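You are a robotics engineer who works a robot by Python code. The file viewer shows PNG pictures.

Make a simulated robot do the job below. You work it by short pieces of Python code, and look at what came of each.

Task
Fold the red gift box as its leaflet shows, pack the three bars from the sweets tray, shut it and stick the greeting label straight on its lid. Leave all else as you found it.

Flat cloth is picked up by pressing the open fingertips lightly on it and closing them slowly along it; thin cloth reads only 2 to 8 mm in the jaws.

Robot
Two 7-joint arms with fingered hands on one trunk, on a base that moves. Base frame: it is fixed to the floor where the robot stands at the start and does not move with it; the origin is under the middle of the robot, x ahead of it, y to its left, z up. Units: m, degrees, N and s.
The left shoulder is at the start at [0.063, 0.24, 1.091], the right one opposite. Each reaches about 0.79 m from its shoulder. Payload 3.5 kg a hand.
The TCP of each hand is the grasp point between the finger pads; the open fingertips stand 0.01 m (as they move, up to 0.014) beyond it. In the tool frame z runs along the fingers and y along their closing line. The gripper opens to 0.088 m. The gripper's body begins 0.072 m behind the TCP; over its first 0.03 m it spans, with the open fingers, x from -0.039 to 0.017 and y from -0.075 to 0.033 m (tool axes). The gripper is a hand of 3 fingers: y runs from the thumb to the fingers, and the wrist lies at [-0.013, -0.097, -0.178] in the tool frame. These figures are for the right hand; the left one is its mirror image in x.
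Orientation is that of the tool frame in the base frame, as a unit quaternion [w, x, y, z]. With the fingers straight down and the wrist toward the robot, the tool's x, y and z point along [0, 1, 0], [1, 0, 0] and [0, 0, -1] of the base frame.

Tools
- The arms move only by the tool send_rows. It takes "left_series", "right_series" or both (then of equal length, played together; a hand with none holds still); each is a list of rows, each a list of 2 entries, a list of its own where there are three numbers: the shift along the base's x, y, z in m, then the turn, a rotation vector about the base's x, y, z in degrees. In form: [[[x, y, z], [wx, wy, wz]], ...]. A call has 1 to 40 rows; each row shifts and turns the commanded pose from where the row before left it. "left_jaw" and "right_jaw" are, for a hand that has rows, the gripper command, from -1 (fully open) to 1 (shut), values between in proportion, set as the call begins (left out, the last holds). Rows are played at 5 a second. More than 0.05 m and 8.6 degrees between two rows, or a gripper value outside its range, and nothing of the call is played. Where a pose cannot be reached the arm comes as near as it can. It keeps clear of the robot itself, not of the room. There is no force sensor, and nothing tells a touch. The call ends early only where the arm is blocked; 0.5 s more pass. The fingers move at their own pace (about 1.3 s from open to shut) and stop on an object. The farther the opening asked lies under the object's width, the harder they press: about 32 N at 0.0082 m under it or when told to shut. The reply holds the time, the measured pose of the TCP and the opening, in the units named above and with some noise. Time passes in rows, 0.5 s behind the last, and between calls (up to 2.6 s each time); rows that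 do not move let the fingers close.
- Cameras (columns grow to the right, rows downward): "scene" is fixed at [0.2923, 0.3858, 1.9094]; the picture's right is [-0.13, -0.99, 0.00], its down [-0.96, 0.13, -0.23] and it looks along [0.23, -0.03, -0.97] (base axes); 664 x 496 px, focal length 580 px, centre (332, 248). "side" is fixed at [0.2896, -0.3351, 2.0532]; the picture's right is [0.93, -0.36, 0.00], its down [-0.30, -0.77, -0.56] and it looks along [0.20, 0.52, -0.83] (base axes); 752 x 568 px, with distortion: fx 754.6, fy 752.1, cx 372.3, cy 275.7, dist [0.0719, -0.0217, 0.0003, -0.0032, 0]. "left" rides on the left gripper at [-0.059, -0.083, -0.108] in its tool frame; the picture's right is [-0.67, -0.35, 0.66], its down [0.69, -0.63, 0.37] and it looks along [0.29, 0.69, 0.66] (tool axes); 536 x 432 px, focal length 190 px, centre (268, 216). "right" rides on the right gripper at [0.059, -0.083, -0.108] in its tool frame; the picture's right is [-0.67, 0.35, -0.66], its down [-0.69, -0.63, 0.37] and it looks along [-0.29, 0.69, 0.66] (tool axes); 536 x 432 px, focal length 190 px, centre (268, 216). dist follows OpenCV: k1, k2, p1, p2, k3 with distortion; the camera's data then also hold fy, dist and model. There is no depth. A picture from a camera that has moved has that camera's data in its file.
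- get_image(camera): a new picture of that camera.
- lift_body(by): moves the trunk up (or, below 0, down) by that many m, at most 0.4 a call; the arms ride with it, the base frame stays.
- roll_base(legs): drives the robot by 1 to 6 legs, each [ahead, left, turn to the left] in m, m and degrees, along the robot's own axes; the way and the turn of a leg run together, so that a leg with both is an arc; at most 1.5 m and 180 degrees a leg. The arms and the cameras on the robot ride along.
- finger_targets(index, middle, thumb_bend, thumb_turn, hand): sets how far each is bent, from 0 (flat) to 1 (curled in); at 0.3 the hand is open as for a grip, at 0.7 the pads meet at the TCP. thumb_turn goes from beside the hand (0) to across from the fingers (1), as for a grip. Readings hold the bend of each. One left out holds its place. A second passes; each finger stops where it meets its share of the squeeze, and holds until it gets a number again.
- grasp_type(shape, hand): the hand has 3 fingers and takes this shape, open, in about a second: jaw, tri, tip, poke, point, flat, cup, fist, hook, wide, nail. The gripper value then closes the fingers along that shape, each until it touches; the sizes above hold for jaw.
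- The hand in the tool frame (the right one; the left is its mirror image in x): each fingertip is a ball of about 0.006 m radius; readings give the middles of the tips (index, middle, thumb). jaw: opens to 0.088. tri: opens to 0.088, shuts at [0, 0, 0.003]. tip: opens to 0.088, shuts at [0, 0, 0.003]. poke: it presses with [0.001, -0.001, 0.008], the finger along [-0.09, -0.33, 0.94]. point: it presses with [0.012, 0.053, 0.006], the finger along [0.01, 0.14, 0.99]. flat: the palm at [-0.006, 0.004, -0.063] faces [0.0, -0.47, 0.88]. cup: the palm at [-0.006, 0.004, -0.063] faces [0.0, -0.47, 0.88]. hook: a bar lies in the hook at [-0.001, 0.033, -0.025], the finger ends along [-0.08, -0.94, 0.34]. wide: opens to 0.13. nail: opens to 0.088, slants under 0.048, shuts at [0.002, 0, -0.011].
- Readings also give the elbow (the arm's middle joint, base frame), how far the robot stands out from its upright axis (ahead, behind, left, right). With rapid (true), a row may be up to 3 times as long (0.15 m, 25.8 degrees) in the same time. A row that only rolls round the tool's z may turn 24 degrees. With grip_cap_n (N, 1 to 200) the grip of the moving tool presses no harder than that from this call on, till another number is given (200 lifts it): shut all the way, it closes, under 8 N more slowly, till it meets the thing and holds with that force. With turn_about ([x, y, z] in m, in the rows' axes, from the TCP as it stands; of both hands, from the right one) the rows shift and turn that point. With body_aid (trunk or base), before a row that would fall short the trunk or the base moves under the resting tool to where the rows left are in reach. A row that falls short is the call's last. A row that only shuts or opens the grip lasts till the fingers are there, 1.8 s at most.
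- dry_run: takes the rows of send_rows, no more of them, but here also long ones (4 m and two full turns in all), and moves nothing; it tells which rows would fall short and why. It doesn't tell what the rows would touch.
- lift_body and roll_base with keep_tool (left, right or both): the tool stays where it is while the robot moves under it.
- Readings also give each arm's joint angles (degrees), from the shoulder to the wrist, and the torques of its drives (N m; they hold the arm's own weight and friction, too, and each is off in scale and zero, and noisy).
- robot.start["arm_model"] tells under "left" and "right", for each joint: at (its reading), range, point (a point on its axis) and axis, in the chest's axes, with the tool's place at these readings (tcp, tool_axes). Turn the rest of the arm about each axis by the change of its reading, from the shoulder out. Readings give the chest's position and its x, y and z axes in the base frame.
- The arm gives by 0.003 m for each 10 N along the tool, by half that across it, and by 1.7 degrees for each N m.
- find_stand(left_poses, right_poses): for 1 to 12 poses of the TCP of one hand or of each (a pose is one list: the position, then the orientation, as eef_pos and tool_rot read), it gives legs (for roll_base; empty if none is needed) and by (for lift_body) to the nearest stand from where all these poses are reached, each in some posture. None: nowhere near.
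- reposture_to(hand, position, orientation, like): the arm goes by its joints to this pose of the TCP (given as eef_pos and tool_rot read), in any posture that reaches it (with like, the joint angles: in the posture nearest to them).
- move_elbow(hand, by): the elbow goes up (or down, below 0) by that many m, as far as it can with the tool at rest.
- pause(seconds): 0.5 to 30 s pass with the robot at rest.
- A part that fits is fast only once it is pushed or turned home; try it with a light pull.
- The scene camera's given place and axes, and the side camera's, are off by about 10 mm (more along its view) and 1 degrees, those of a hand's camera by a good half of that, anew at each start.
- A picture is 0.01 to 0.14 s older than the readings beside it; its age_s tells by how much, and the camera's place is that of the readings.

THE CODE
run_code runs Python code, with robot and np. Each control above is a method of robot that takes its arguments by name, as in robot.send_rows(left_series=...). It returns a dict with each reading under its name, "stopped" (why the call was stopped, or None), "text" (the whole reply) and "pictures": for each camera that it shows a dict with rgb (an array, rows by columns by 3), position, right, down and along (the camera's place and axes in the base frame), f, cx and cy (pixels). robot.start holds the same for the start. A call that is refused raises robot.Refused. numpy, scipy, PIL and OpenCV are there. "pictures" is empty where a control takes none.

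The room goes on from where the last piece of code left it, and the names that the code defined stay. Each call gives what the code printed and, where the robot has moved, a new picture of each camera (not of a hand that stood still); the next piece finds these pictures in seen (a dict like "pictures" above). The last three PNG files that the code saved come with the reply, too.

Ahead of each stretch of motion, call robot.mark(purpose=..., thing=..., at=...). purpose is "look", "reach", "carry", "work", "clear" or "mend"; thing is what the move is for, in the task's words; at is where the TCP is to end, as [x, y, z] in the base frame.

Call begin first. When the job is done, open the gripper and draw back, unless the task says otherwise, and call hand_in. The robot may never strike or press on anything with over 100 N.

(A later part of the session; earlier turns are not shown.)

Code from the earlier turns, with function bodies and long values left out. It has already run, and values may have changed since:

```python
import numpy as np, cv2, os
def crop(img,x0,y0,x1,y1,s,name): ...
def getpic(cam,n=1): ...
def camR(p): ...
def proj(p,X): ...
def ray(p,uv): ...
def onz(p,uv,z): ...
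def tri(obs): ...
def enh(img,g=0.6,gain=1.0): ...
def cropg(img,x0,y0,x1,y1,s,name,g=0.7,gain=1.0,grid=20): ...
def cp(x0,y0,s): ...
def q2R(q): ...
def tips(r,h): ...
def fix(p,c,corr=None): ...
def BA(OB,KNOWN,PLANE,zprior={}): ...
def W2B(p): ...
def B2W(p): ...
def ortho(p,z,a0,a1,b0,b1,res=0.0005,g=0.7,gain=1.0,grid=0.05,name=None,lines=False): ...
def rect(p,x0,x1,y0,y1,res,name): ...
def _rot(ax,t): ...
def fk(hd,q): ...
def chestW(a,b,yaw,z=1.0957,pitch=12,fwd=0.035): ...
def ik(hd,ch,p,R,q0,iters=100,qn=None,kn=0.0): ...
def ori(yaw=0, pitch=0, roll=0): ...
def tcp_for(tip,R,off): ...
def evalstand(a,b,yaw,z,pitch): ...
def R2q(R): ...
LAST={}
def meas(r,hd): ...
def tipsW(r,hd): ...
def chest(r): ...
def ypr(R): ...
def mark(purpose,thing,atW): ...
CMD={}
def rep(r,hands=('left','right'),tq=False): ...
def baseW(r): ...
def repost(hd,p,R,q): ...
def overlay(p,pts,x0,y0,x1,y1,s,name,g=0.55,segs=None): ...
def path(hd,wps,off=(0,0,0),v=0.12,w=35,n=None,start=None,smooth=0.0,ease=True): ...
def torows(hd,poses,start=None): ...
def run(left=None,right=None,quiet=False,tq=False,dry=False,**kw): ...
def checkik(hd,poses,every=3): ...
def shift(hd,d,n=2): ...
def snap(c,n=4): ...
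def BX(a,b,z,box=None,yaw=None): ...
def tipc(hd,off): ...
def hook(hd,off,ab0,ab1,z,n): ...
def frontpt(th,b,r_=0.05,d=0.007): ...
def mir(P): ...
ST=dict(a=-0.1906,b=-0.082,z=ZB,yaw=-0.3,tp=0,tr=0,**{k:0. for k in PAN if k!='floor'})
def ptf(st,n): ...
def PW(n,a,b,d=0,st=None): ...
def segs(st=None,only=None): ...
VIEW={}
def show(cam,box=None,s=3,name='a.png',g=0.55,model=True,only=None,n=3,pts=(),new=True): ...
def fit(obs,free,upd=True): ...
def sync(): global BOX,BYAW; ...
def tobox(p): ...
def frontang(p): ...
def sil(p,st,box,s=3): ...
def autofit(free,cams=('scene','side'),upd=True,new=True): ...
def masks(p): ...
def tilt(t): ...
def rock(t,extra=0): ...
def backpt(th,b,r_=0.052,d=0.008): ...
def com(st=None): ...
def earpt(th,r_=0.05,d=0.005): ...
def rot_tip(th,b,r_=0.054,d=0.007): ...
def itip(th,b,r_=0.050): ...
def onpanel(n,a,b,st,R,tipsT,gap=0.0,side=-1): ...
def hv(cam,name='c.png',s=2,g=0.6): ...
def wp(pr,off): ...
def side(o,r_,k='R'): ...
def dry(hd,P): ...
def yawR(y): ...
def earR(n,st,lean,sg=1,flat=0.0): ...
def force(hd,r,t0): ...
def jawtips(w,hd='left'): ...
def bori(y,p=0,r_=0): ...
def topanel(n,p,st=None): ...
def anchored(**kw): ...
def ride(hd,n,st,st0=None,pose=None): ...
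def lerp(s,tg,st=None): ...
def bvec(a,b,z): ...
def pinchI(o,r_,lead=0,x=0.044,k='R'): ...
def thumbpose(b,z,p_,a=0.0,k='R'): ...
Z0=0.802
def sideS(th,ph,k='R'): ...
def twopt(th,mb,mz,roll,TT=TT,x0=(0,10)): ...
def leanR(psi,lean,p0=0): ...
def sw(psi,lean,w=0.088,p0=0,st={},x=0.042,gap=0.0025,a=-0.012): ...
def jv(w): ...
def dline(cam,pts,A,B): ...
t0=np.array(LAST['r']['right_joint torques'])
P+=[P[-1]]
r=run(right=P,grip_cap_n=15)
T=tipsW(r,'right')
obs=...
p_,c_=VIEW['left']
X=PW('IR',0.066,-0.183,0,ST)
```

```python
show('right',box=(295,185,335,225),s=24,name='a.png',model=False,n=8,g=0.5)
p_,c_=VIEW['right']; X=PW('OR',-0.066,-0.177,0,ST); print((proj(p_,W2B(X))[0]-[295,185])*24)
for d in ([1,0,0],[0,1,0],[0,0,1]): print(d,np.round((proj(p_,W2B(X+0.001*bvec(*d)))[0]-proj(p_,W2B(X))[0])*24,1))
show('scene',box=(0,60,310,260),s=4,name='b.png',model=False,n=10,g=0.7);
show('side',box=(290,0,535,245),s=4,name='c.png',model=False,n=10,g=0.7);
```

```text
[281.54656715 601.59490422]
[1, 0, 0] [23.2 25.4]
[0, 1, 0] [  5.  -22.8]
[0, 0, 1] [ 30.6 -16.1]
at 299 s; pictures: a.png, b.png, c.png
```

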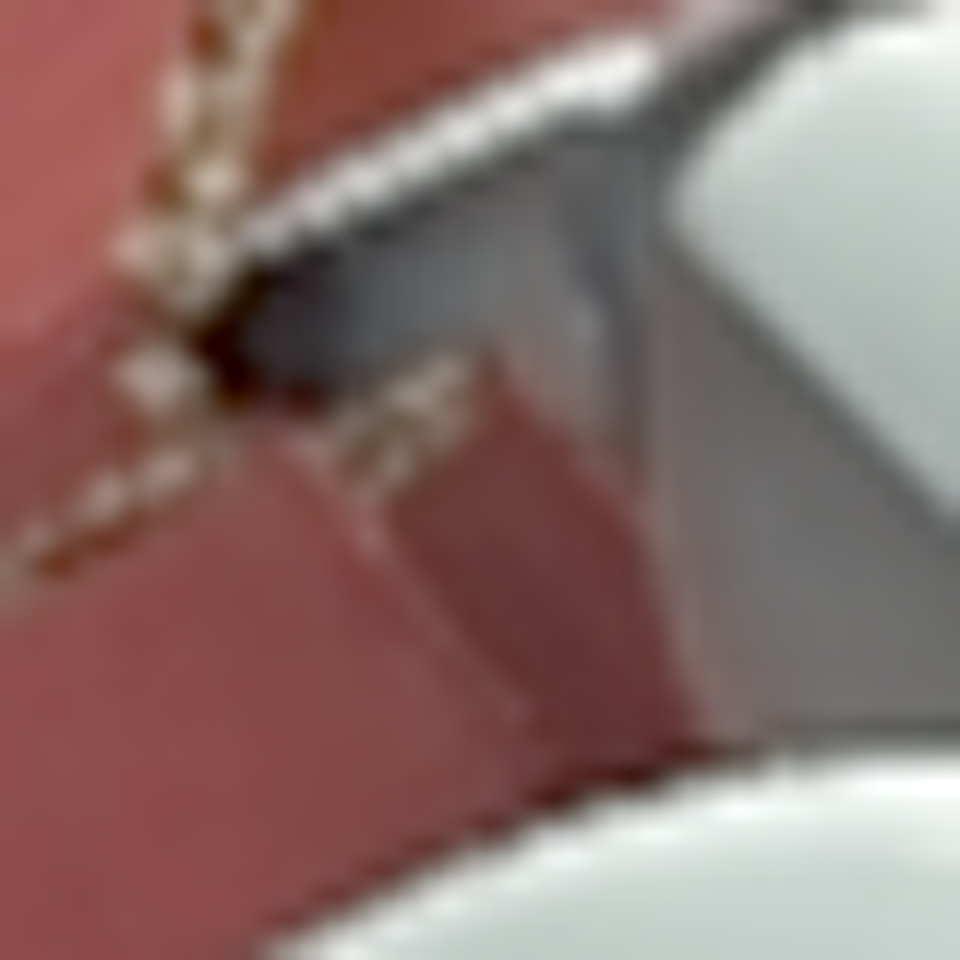

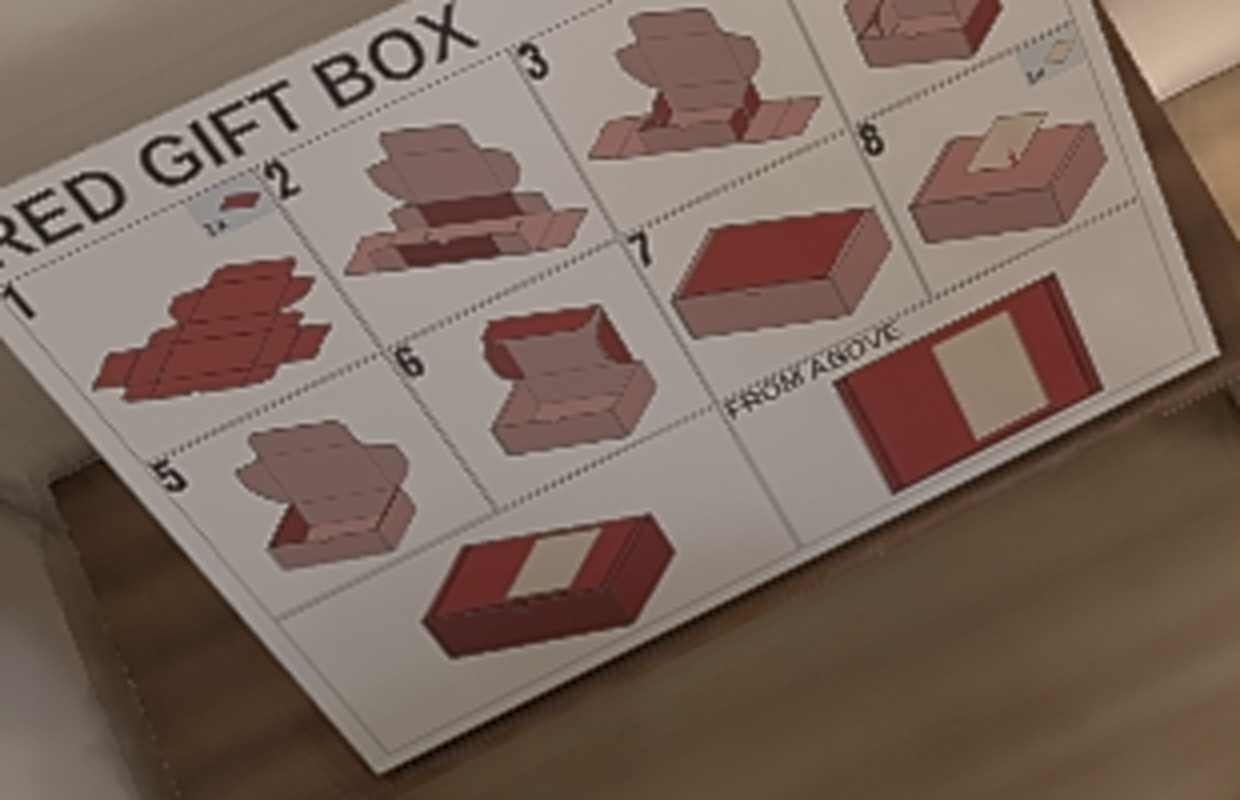

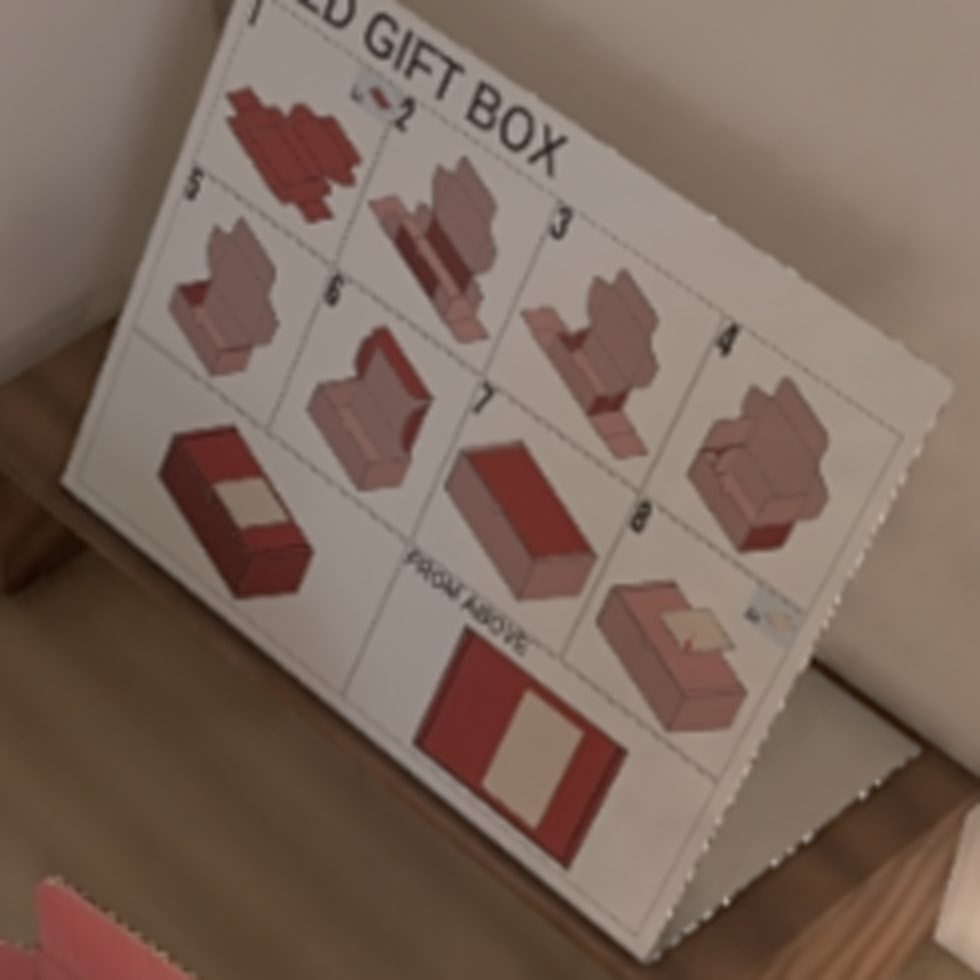

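```python
P=shift('right',[0,0,-0.002],2); P+=[P[-1]]*2
r=run(right=P,grip_cap_n=3); print(r['right_fingertips'],force('right',r,t0))
T=tipsW(r,'right'); print(np.round([tobox(t)-[0,0,Z0] for t in T],4))
show('left',box=(215,55,325,135),s=10,name='c.png',n=8,model=False,g=0.5); show('right',box=(295,185,335,225),s=24,name='a.png',model=False,n=8,g=0.5);
```

```text
R t299.6 p[-0.1981 -0.3009  0.8115] ypr[93.8  3.7 -0.2] w0.0147 err[2.5 0.8 3.2] 0.8deg
   q [ 48  28 -52  72 103 -66 -39] elb [-0.38 -0.61  1.04] bend [0.6, 0.58, 0.74, 1.0] tips [[-0.2056, -0.2836, 0.8105], [-0.1903, -0.2807, 0.8114], [-0.1985, -0.3016, 0.8101]]
[[0.0064, 0.0177, 0.0021], [-0.0091, 0.0196, 0.0014], [0.0005, -0.0008, 0.0013]] [  0.4   2.5 -11.4]
[[-0.0591 -0.0943  0.0085]
 [-0.0435 -0.0929  0.0094]
 [-0.0538 -0.113   0.0081]]
at 300 s; pictures: scene, side, c.png, a.png
```

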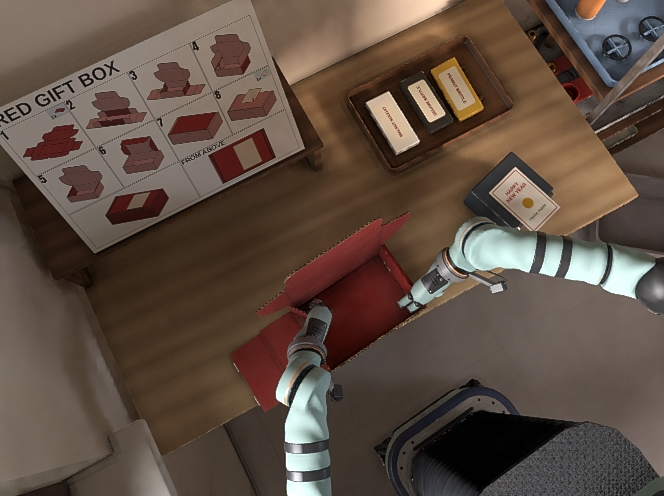

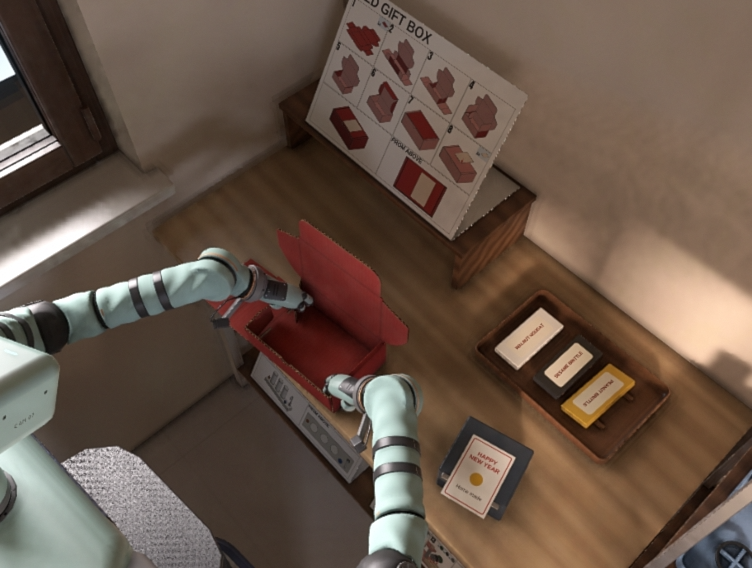

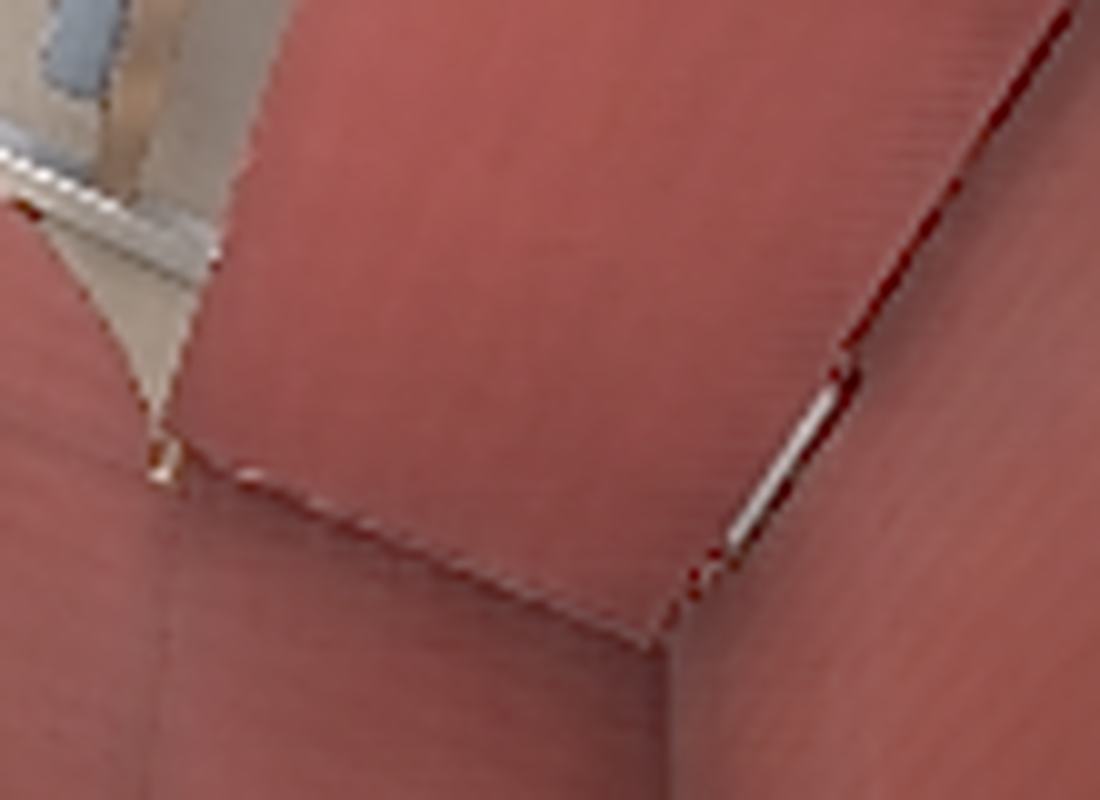

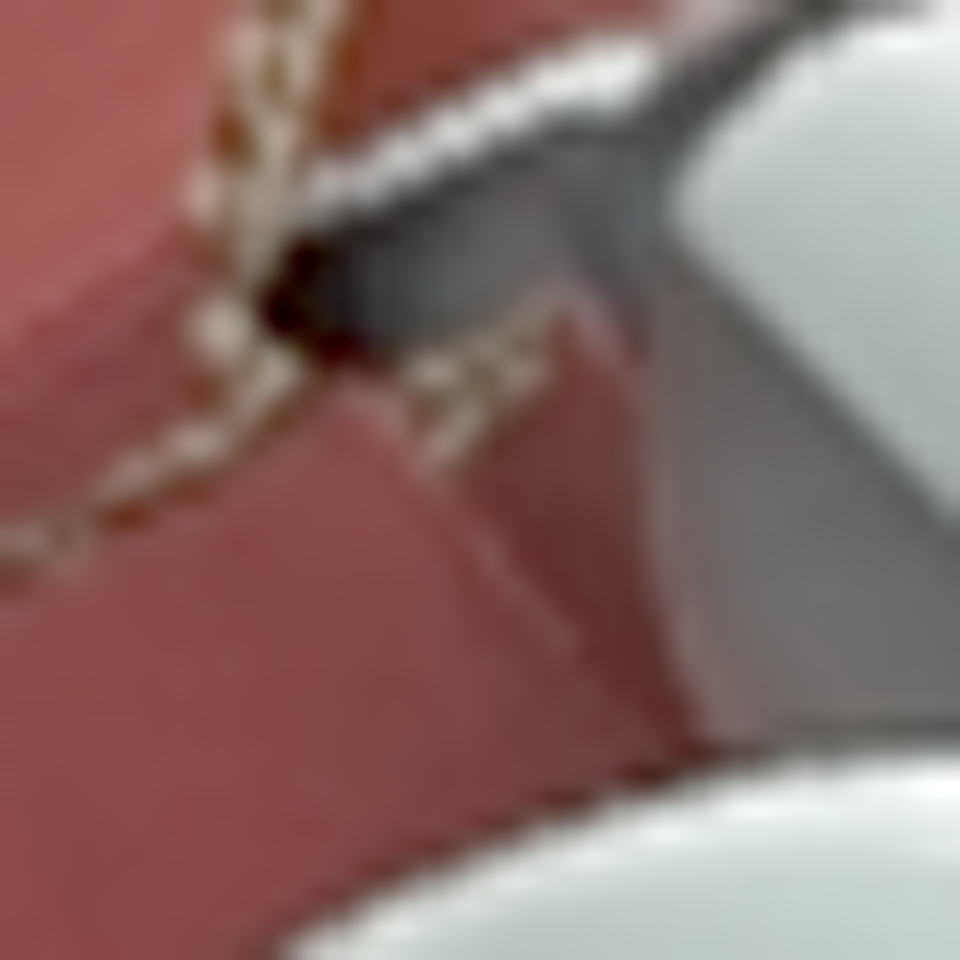

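```python
pm,Rm=meas(LAST['r'],'right'); pb=tobox(pm); print(pb)
tg=BX(pb[0]+0.004,pb[1],Z0+0.026+0.0025)
P=path('right',[(tg,bori(90,6,20))],n=6); checkik('right',P)
p,R=P[-1]; print('wrist',np.round(tobox(p+R@[-0.013,-0.097,-0.178]),3),'ring',np.round(tobox(p+R@[-0.013,-0.06,-0.125]),3))
r=run(right=P,right_jaw=jv(0.029),grip_cap_n=200); print(r['right_fingertips'],force('right',r,t0))
t1=np.array(r['right_joint torques'])
T=tipsW(r,'right'); print(np.round([tobox(t)-[0,0,Z0] for t in T],4))
show('left',box=(205,0,335,140),s=7,name='c.png',n=8,model=False,g=0.5); show('right',box=(240,150,380,290),s=7,name='a.png',model=False,n=6,g=0.5); show('scene',s=4,name='b.png');
```

```text
[-0.05324302 -0.1123005   0.8115    ]
right ik err 0.0000 margin 36 [ 58.  19. -50.  45. 128. -89. -39.] end [ 58.  19. -50.  45. 128. -89. -39.] elbow [-0.35 -0.55  1.06]
wrist [ 0.02  -0.227  0.983] ring [ 0.003 -0.185  0.937]
R t301.3 p[-0.1927 -0.2985  0.8291] ypr[95.6  6.5 19.9] w0.0367 err[ 1.4  2.  -1.4] 0.5deg
   q [ 57  19 -50  46 128 -88 -39] elb [-0.35 -0.55  1.06] bend [0.52, 0.48, 0.53, 1.0] tips [[-0.2002, -0.2716, 0.8291], [-0.1873, -0.2683, 0.8258], [-0.1928, -0.3189, 0.8244]]
[[0.0045, 0.0271, 0.0047], [-0.009, 0.0293, 0.0036], [0.0003, -0.0208, 0.0028]] [ 0.5  0.6 -1. ]
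[[-0.0525 -0.0829  0.0271]
 [-0.0393 -0.0809  0.0238]
 [-0.0497 -0.1307  0.0224]]
at 302 s; pictures: scene, right, side, c.png, a.png, b.png
```

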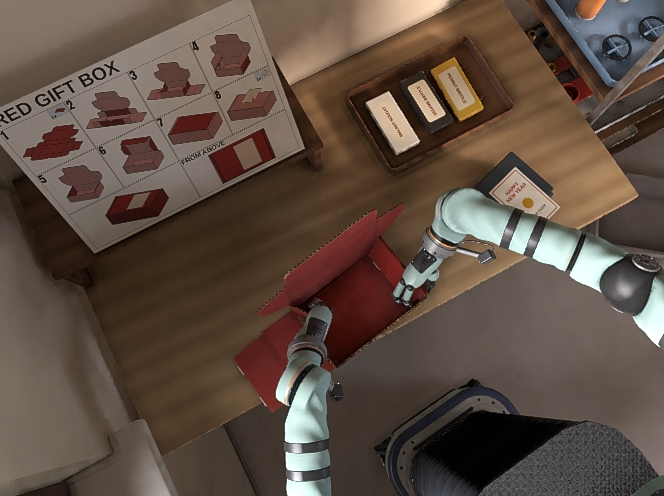

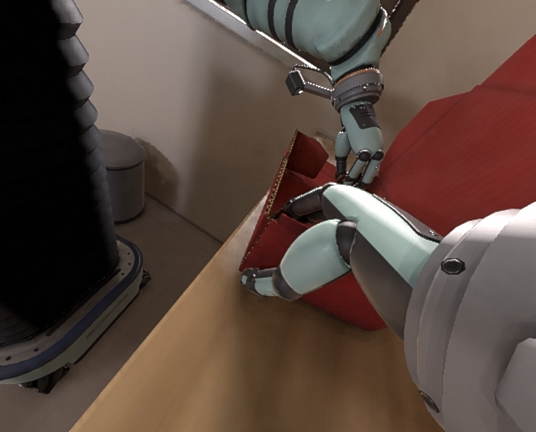

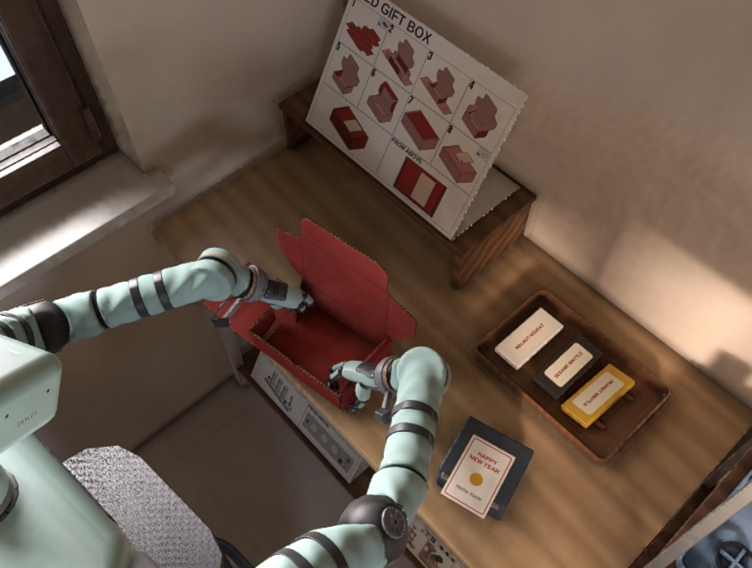

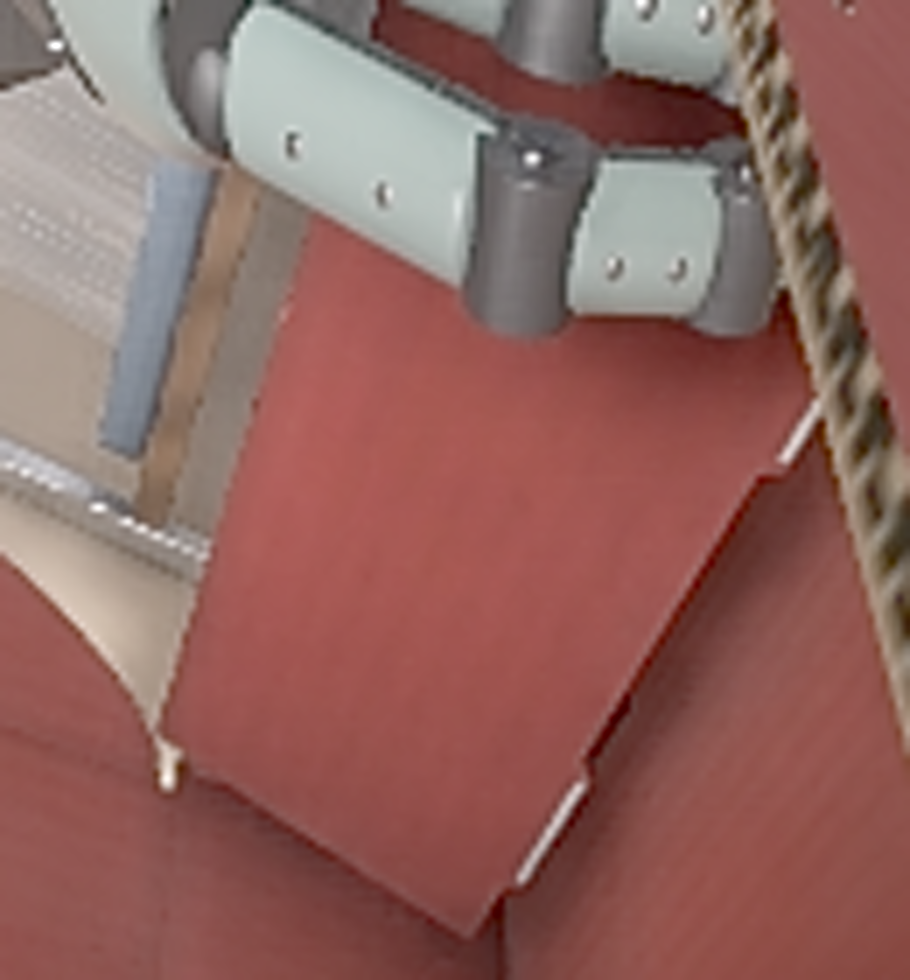

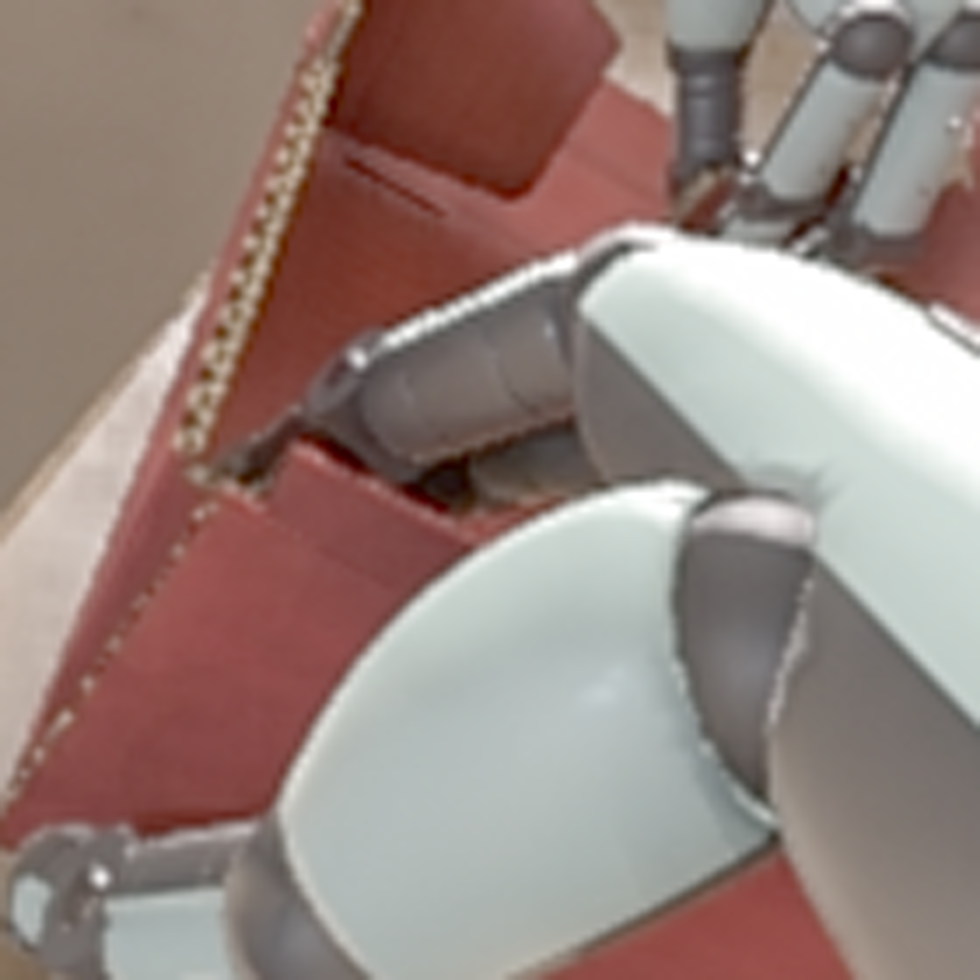

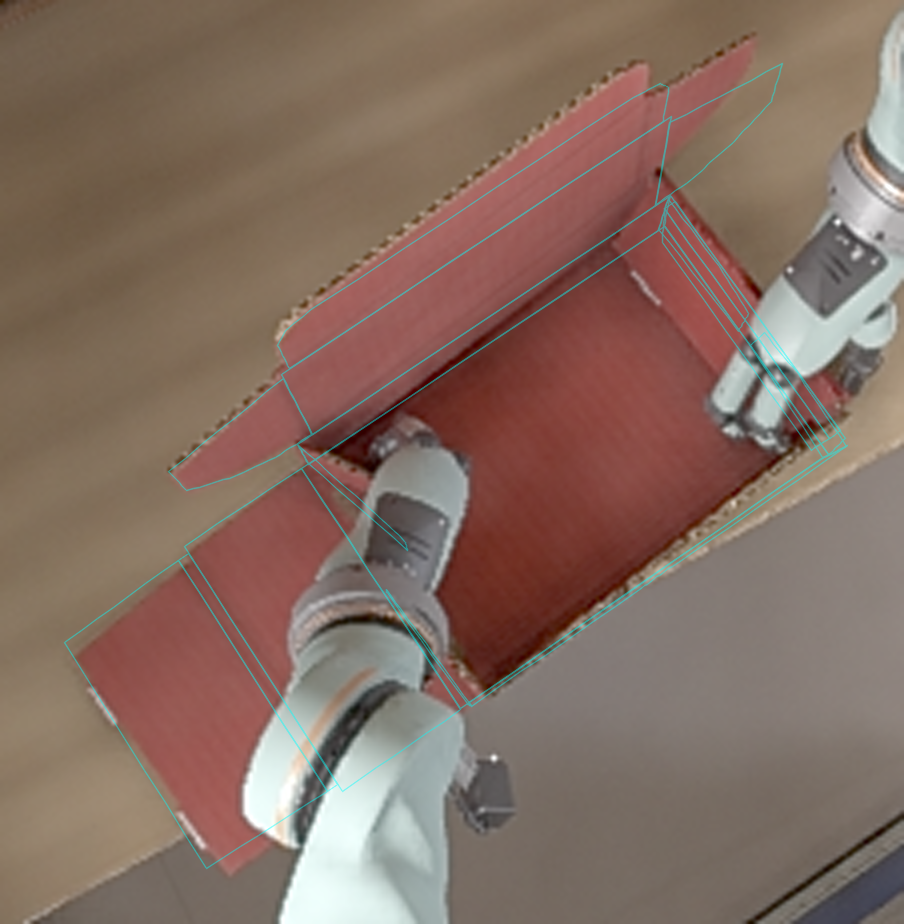

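```python
ST.update(yaw=9.3,a=-0.151,b=-0.1855); sync()
pc,Rc=CMD['right']
P=path('right',[(pc+[0.002,0,-0.014],bori(89,7,22))],n=5); P+=[P[-1]]
r=run(right=P); print(r['right_fingertips'],force('right',r,t1))
T=tipsW(r,'right'); print(np.round([tobox(t)-[0,0,Z0] for t in T],4))
show('left',box=(205,0,335,140),s=7,name='c.png',n=8,model=False,g=0.5); show('right',box=(240,150,380,290),s=7,name='a.png',model=False,n=6,g=0.5); show('scene',s=4,name='b.png');
```

```text
R t303.4 p[-0.1917 -0.2979  0.8163] ypr[98.3  6.9 21.5] w0.0294 err[ 0.3  2.6 -0.2] 0.5deg
   q [ 60  13 -48  30 131 -94 -46] elb [-0.35 -0.51  1.07] bend [0.57, 0.57, 0.57, 1.0] tips [[-0.1992, -0.2786, 0.8174], [-0.187, -0.2759, 0.8114], [-0.1899, -0.318, 0.8113]]
[[0.0046, 0.0199, 0.0031], [-0.0091, 0.0207, 0.0042], [-0.0008, -0.0206, 0.0026]] [ 0.9 -0.6 -5.5]
[[-0.0626 -0.0841  0.0154]
 [-0.0502 -0.0834  0.0094]
 [-0.0598 -0.1244  0.0093]]
at 304 s; pictures: scene, right, side, c.png, a.png, b.png
```

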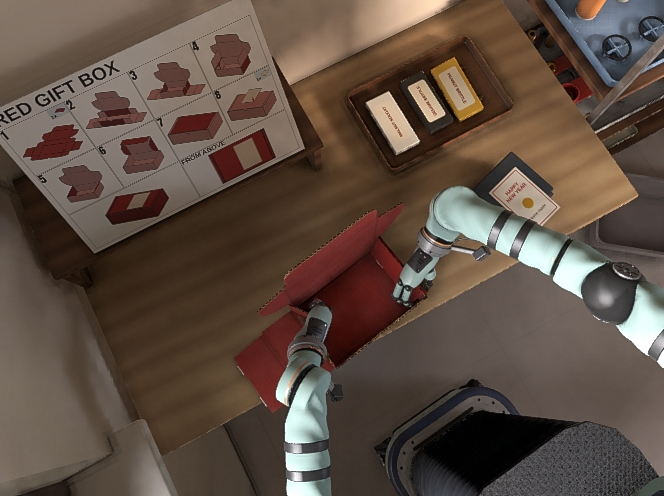

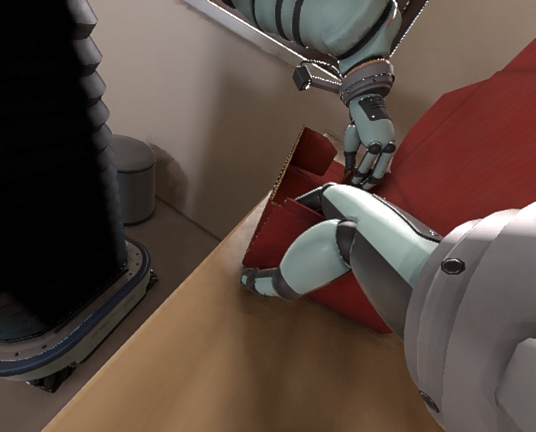

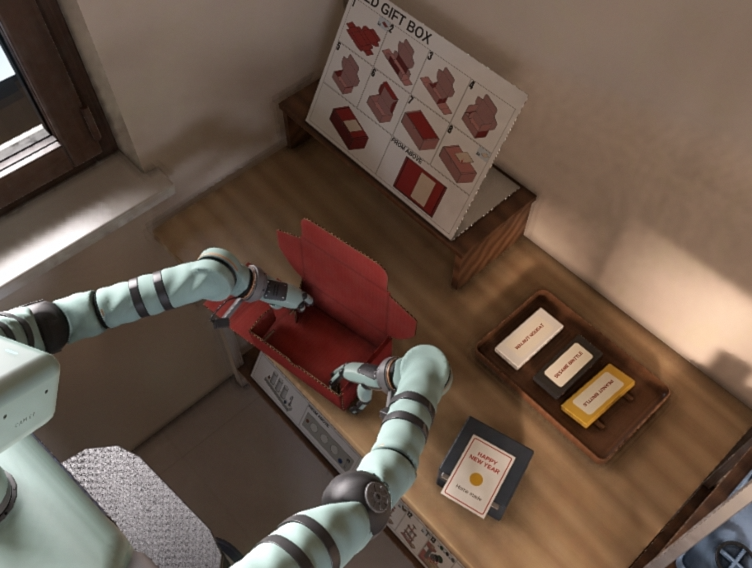

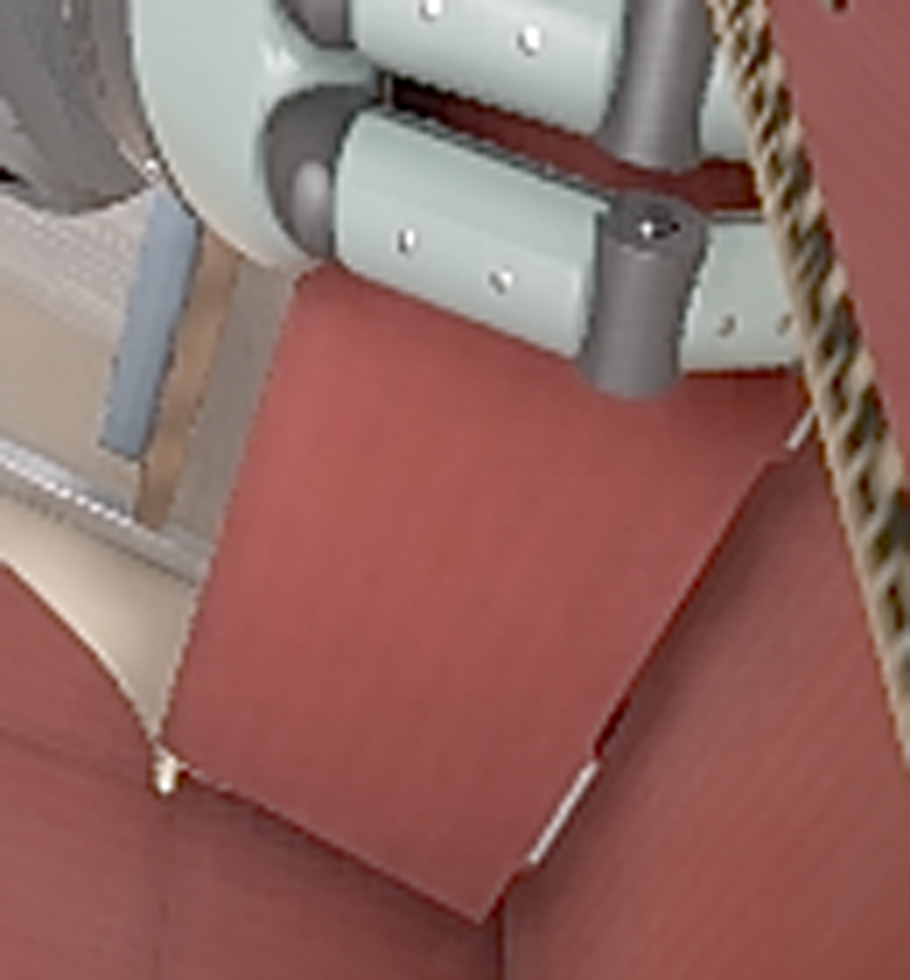

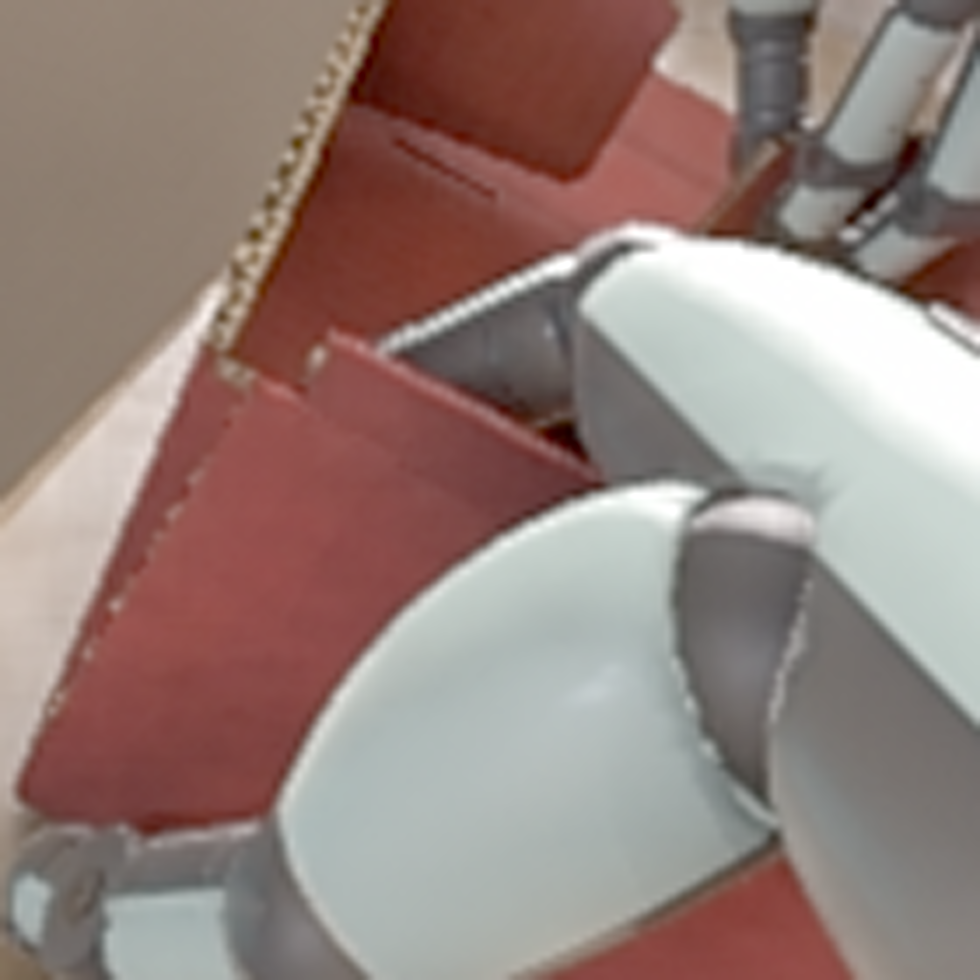

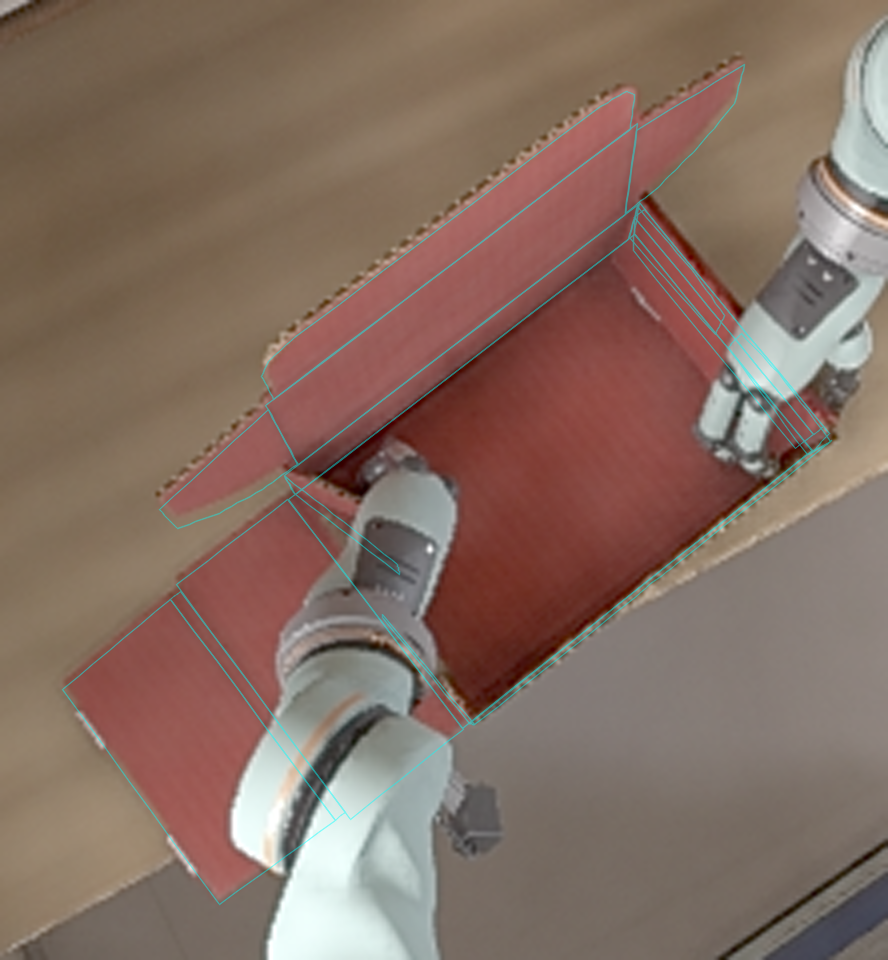

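```python
TT=np.array(LAST['r']['right_fingertips']); pc,Rc=CMD['right']; mW=pc+Rc@TT[1]
P=path('right',[(mW+bvec(0.003,0,-0.0015),bori(81,8,28))],off=TT[1],n=4); P+=[P[-1]]; checkik('right',P)
r=run(right=P); print(r['right_fingertips'],force('right',r,t1))
T=tipsW(r,'right'); print(np.round([tobox(t)-[0,0,Z0] for t in T],4))
show('left',box=(205,0,335,140),s=7,name='c.png',n=8,model=False,g=0.5); show('right',box=(240,150,380,290),s=7,name='a.png',model=False,n=6,g=0.5); show('scene',s=4,name='b.png');
```

```text
right ik err 0.0001 margin 22 [ 61.  12. -46.  24. 134. -94. -42.] end [ 61.  12. -46.  24. 134. -94. -42.] elbow [-0.35 -0.51  1.07]
R t304.6 p[-0.1878 -0.2949  0.8174] ypr[90.5  7.5 26.4] w0.0311 err[3.9 4.3 1.9] 1.7deg
   q [ 60  13 -46  27 132 -92 -42] elb [-0.35 -0.51  1.07] bend [0.57, 0.55, 0.56, 1.0] tips [[-0.1923, -0.2748, 0.819], [-0.1799, -0.2723, 0.8135], [-0.1896, -0.3162, 0.8124]]
[[0.0046, 0.0199, 0.0031], [-0.009, 0.0224, 0.0028], [-0.0005, -0.0218, 0.0025]] [  3.9  -3.8 -12.8]
[[-0.0552 -0.0815  0.017 ]
 [-0.0425 -0.0809  0.0115]
 [-0.0592 -0.1228  0.0104]]
at 305 s; pictures: scene, right, side, c.png, a.png, b.png
```

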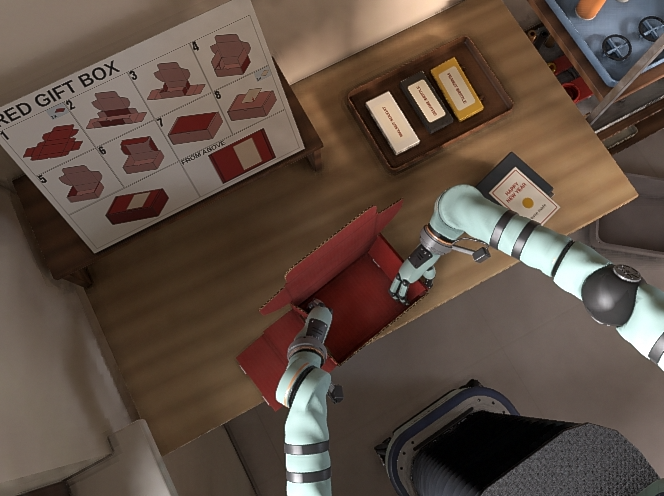

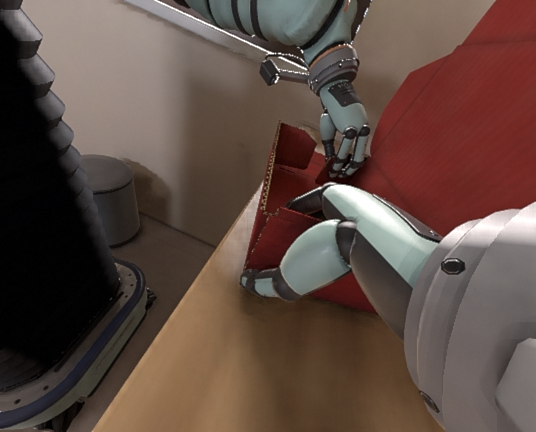

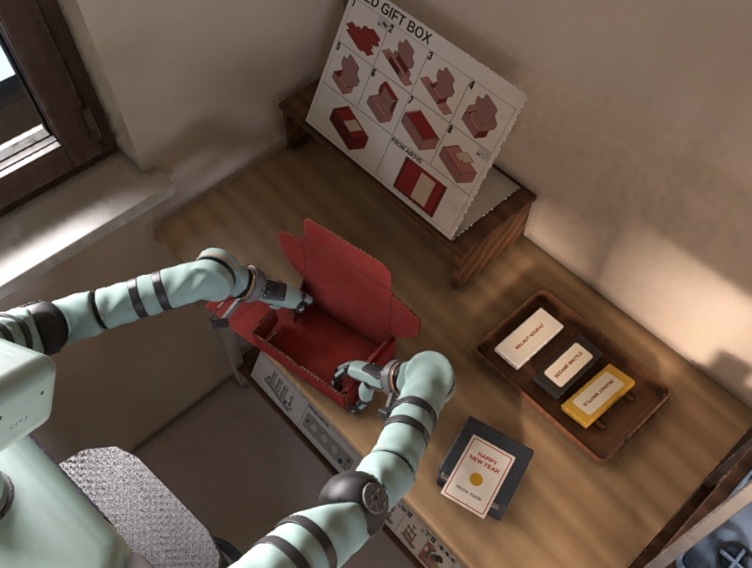

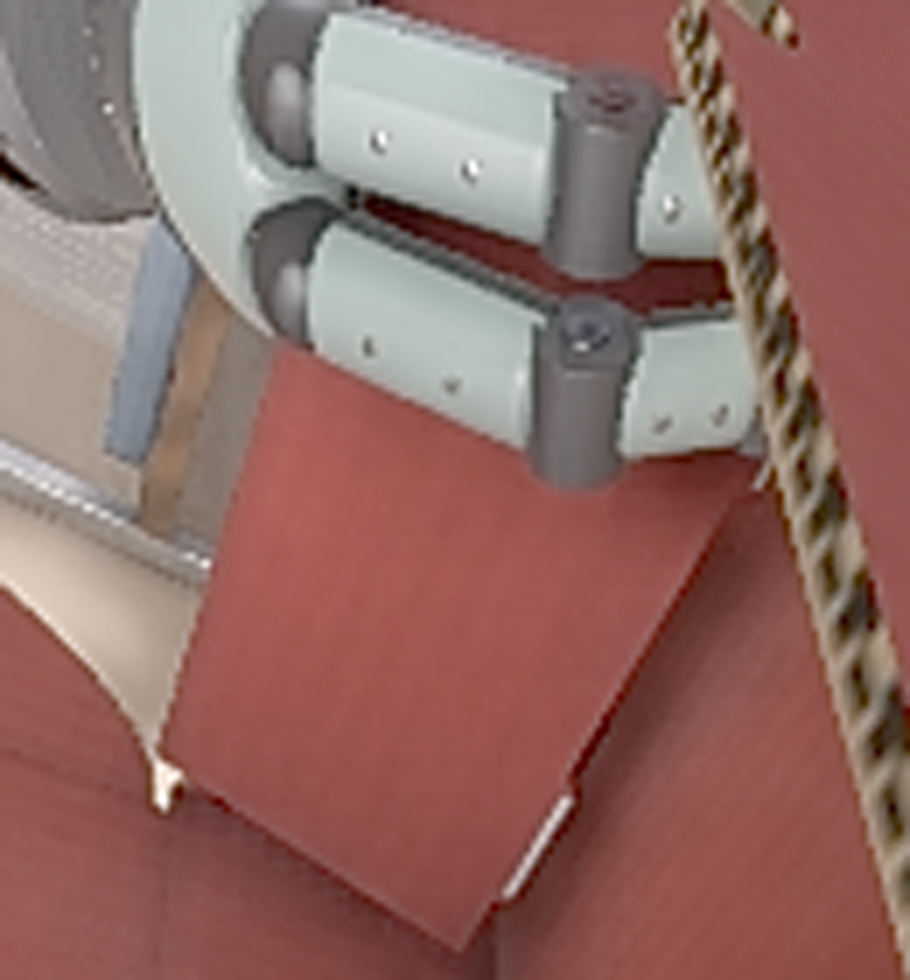

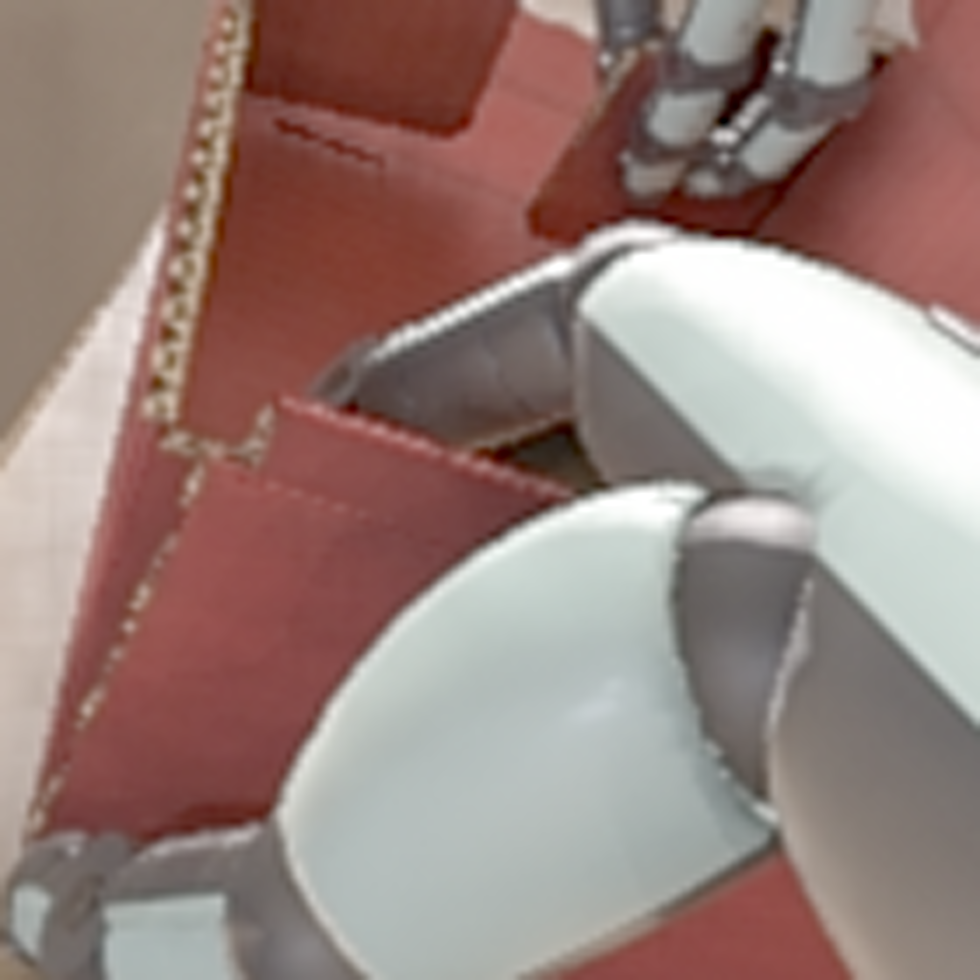

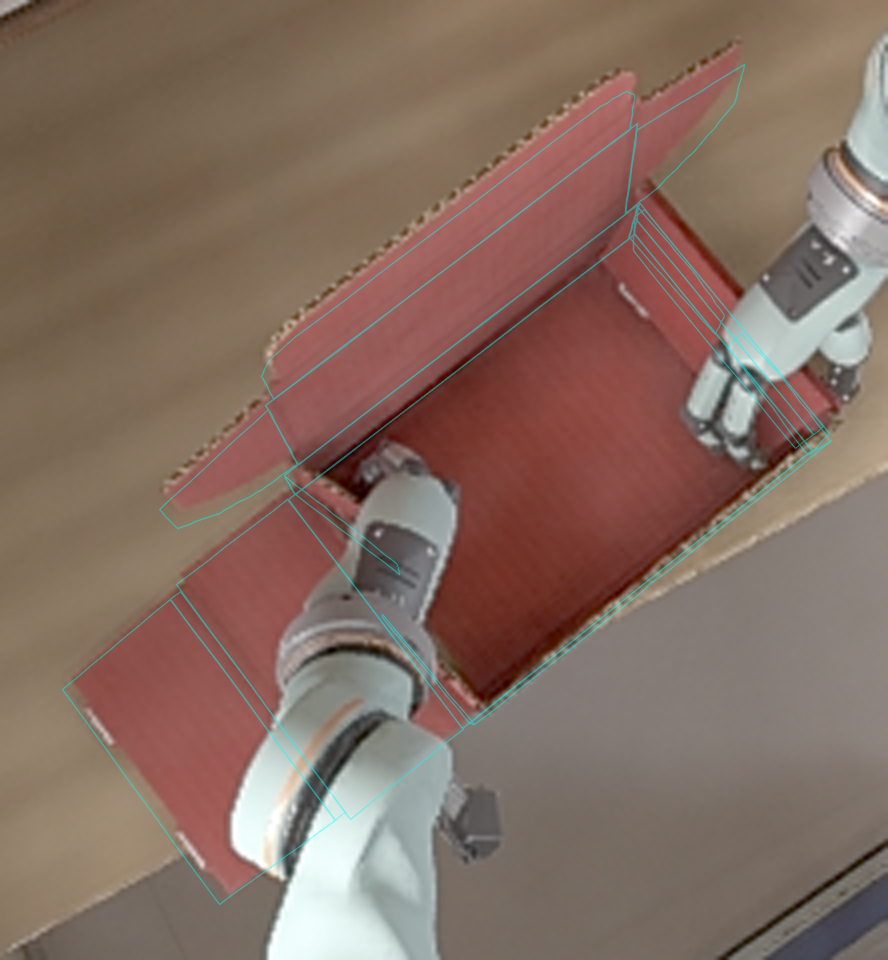

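```python
P=shift('right',[0,0.001,-0.002],2); P+=[P[-1]]*6
r=run(right=P,right_jaw=1,grip_cap_n=12); print(r['right_fingertips'],force('right',r,t1))
T=tipsW(r,'right'); print(np.round([tobox(t)-[0,0,Z0] for t in T],4))
show('left',box=(205,0,335,140),s=7,name='c.png',n=8,model=False,g=0.5); show('right',box=(240,150,380,290),s=7,name='a.png',model=False,n=6,g=0.5); show('scene',s=4,name='b.png');
```

```text
R t306.3 p[-0.187  -0.2966  0.8158] ypr[90.7  7.  25.6] w0.0227 err[4.8 1.6 2.3] 2.7deg
   q [ 61  12 -47  26 132 -92 -43] elb [-0.35 -0.51  1.07] bend [0.68, 0.61, 0.58, 1.0] tips [[-0.1917, -0.2866, 0.8161], [-0.1787, -0.2788, 0.8126], [-0.188, -0.3146, 0.8123]]
[[0.0043, 0.0098, 0.0029], [-0.009, 0.0177, 0.0014], [-0.0004, -0.0183, 0.0015]] [  6.    1.5 -18.2]
[[-0.0565 -0.0932  0.0141]
 [-0.0424 -0.0876  0.0106]
 [-0.0574 -0.1214  0.0103]]
at 306 s; pictures: scene, right, side, c.png, a.png, b.png
```

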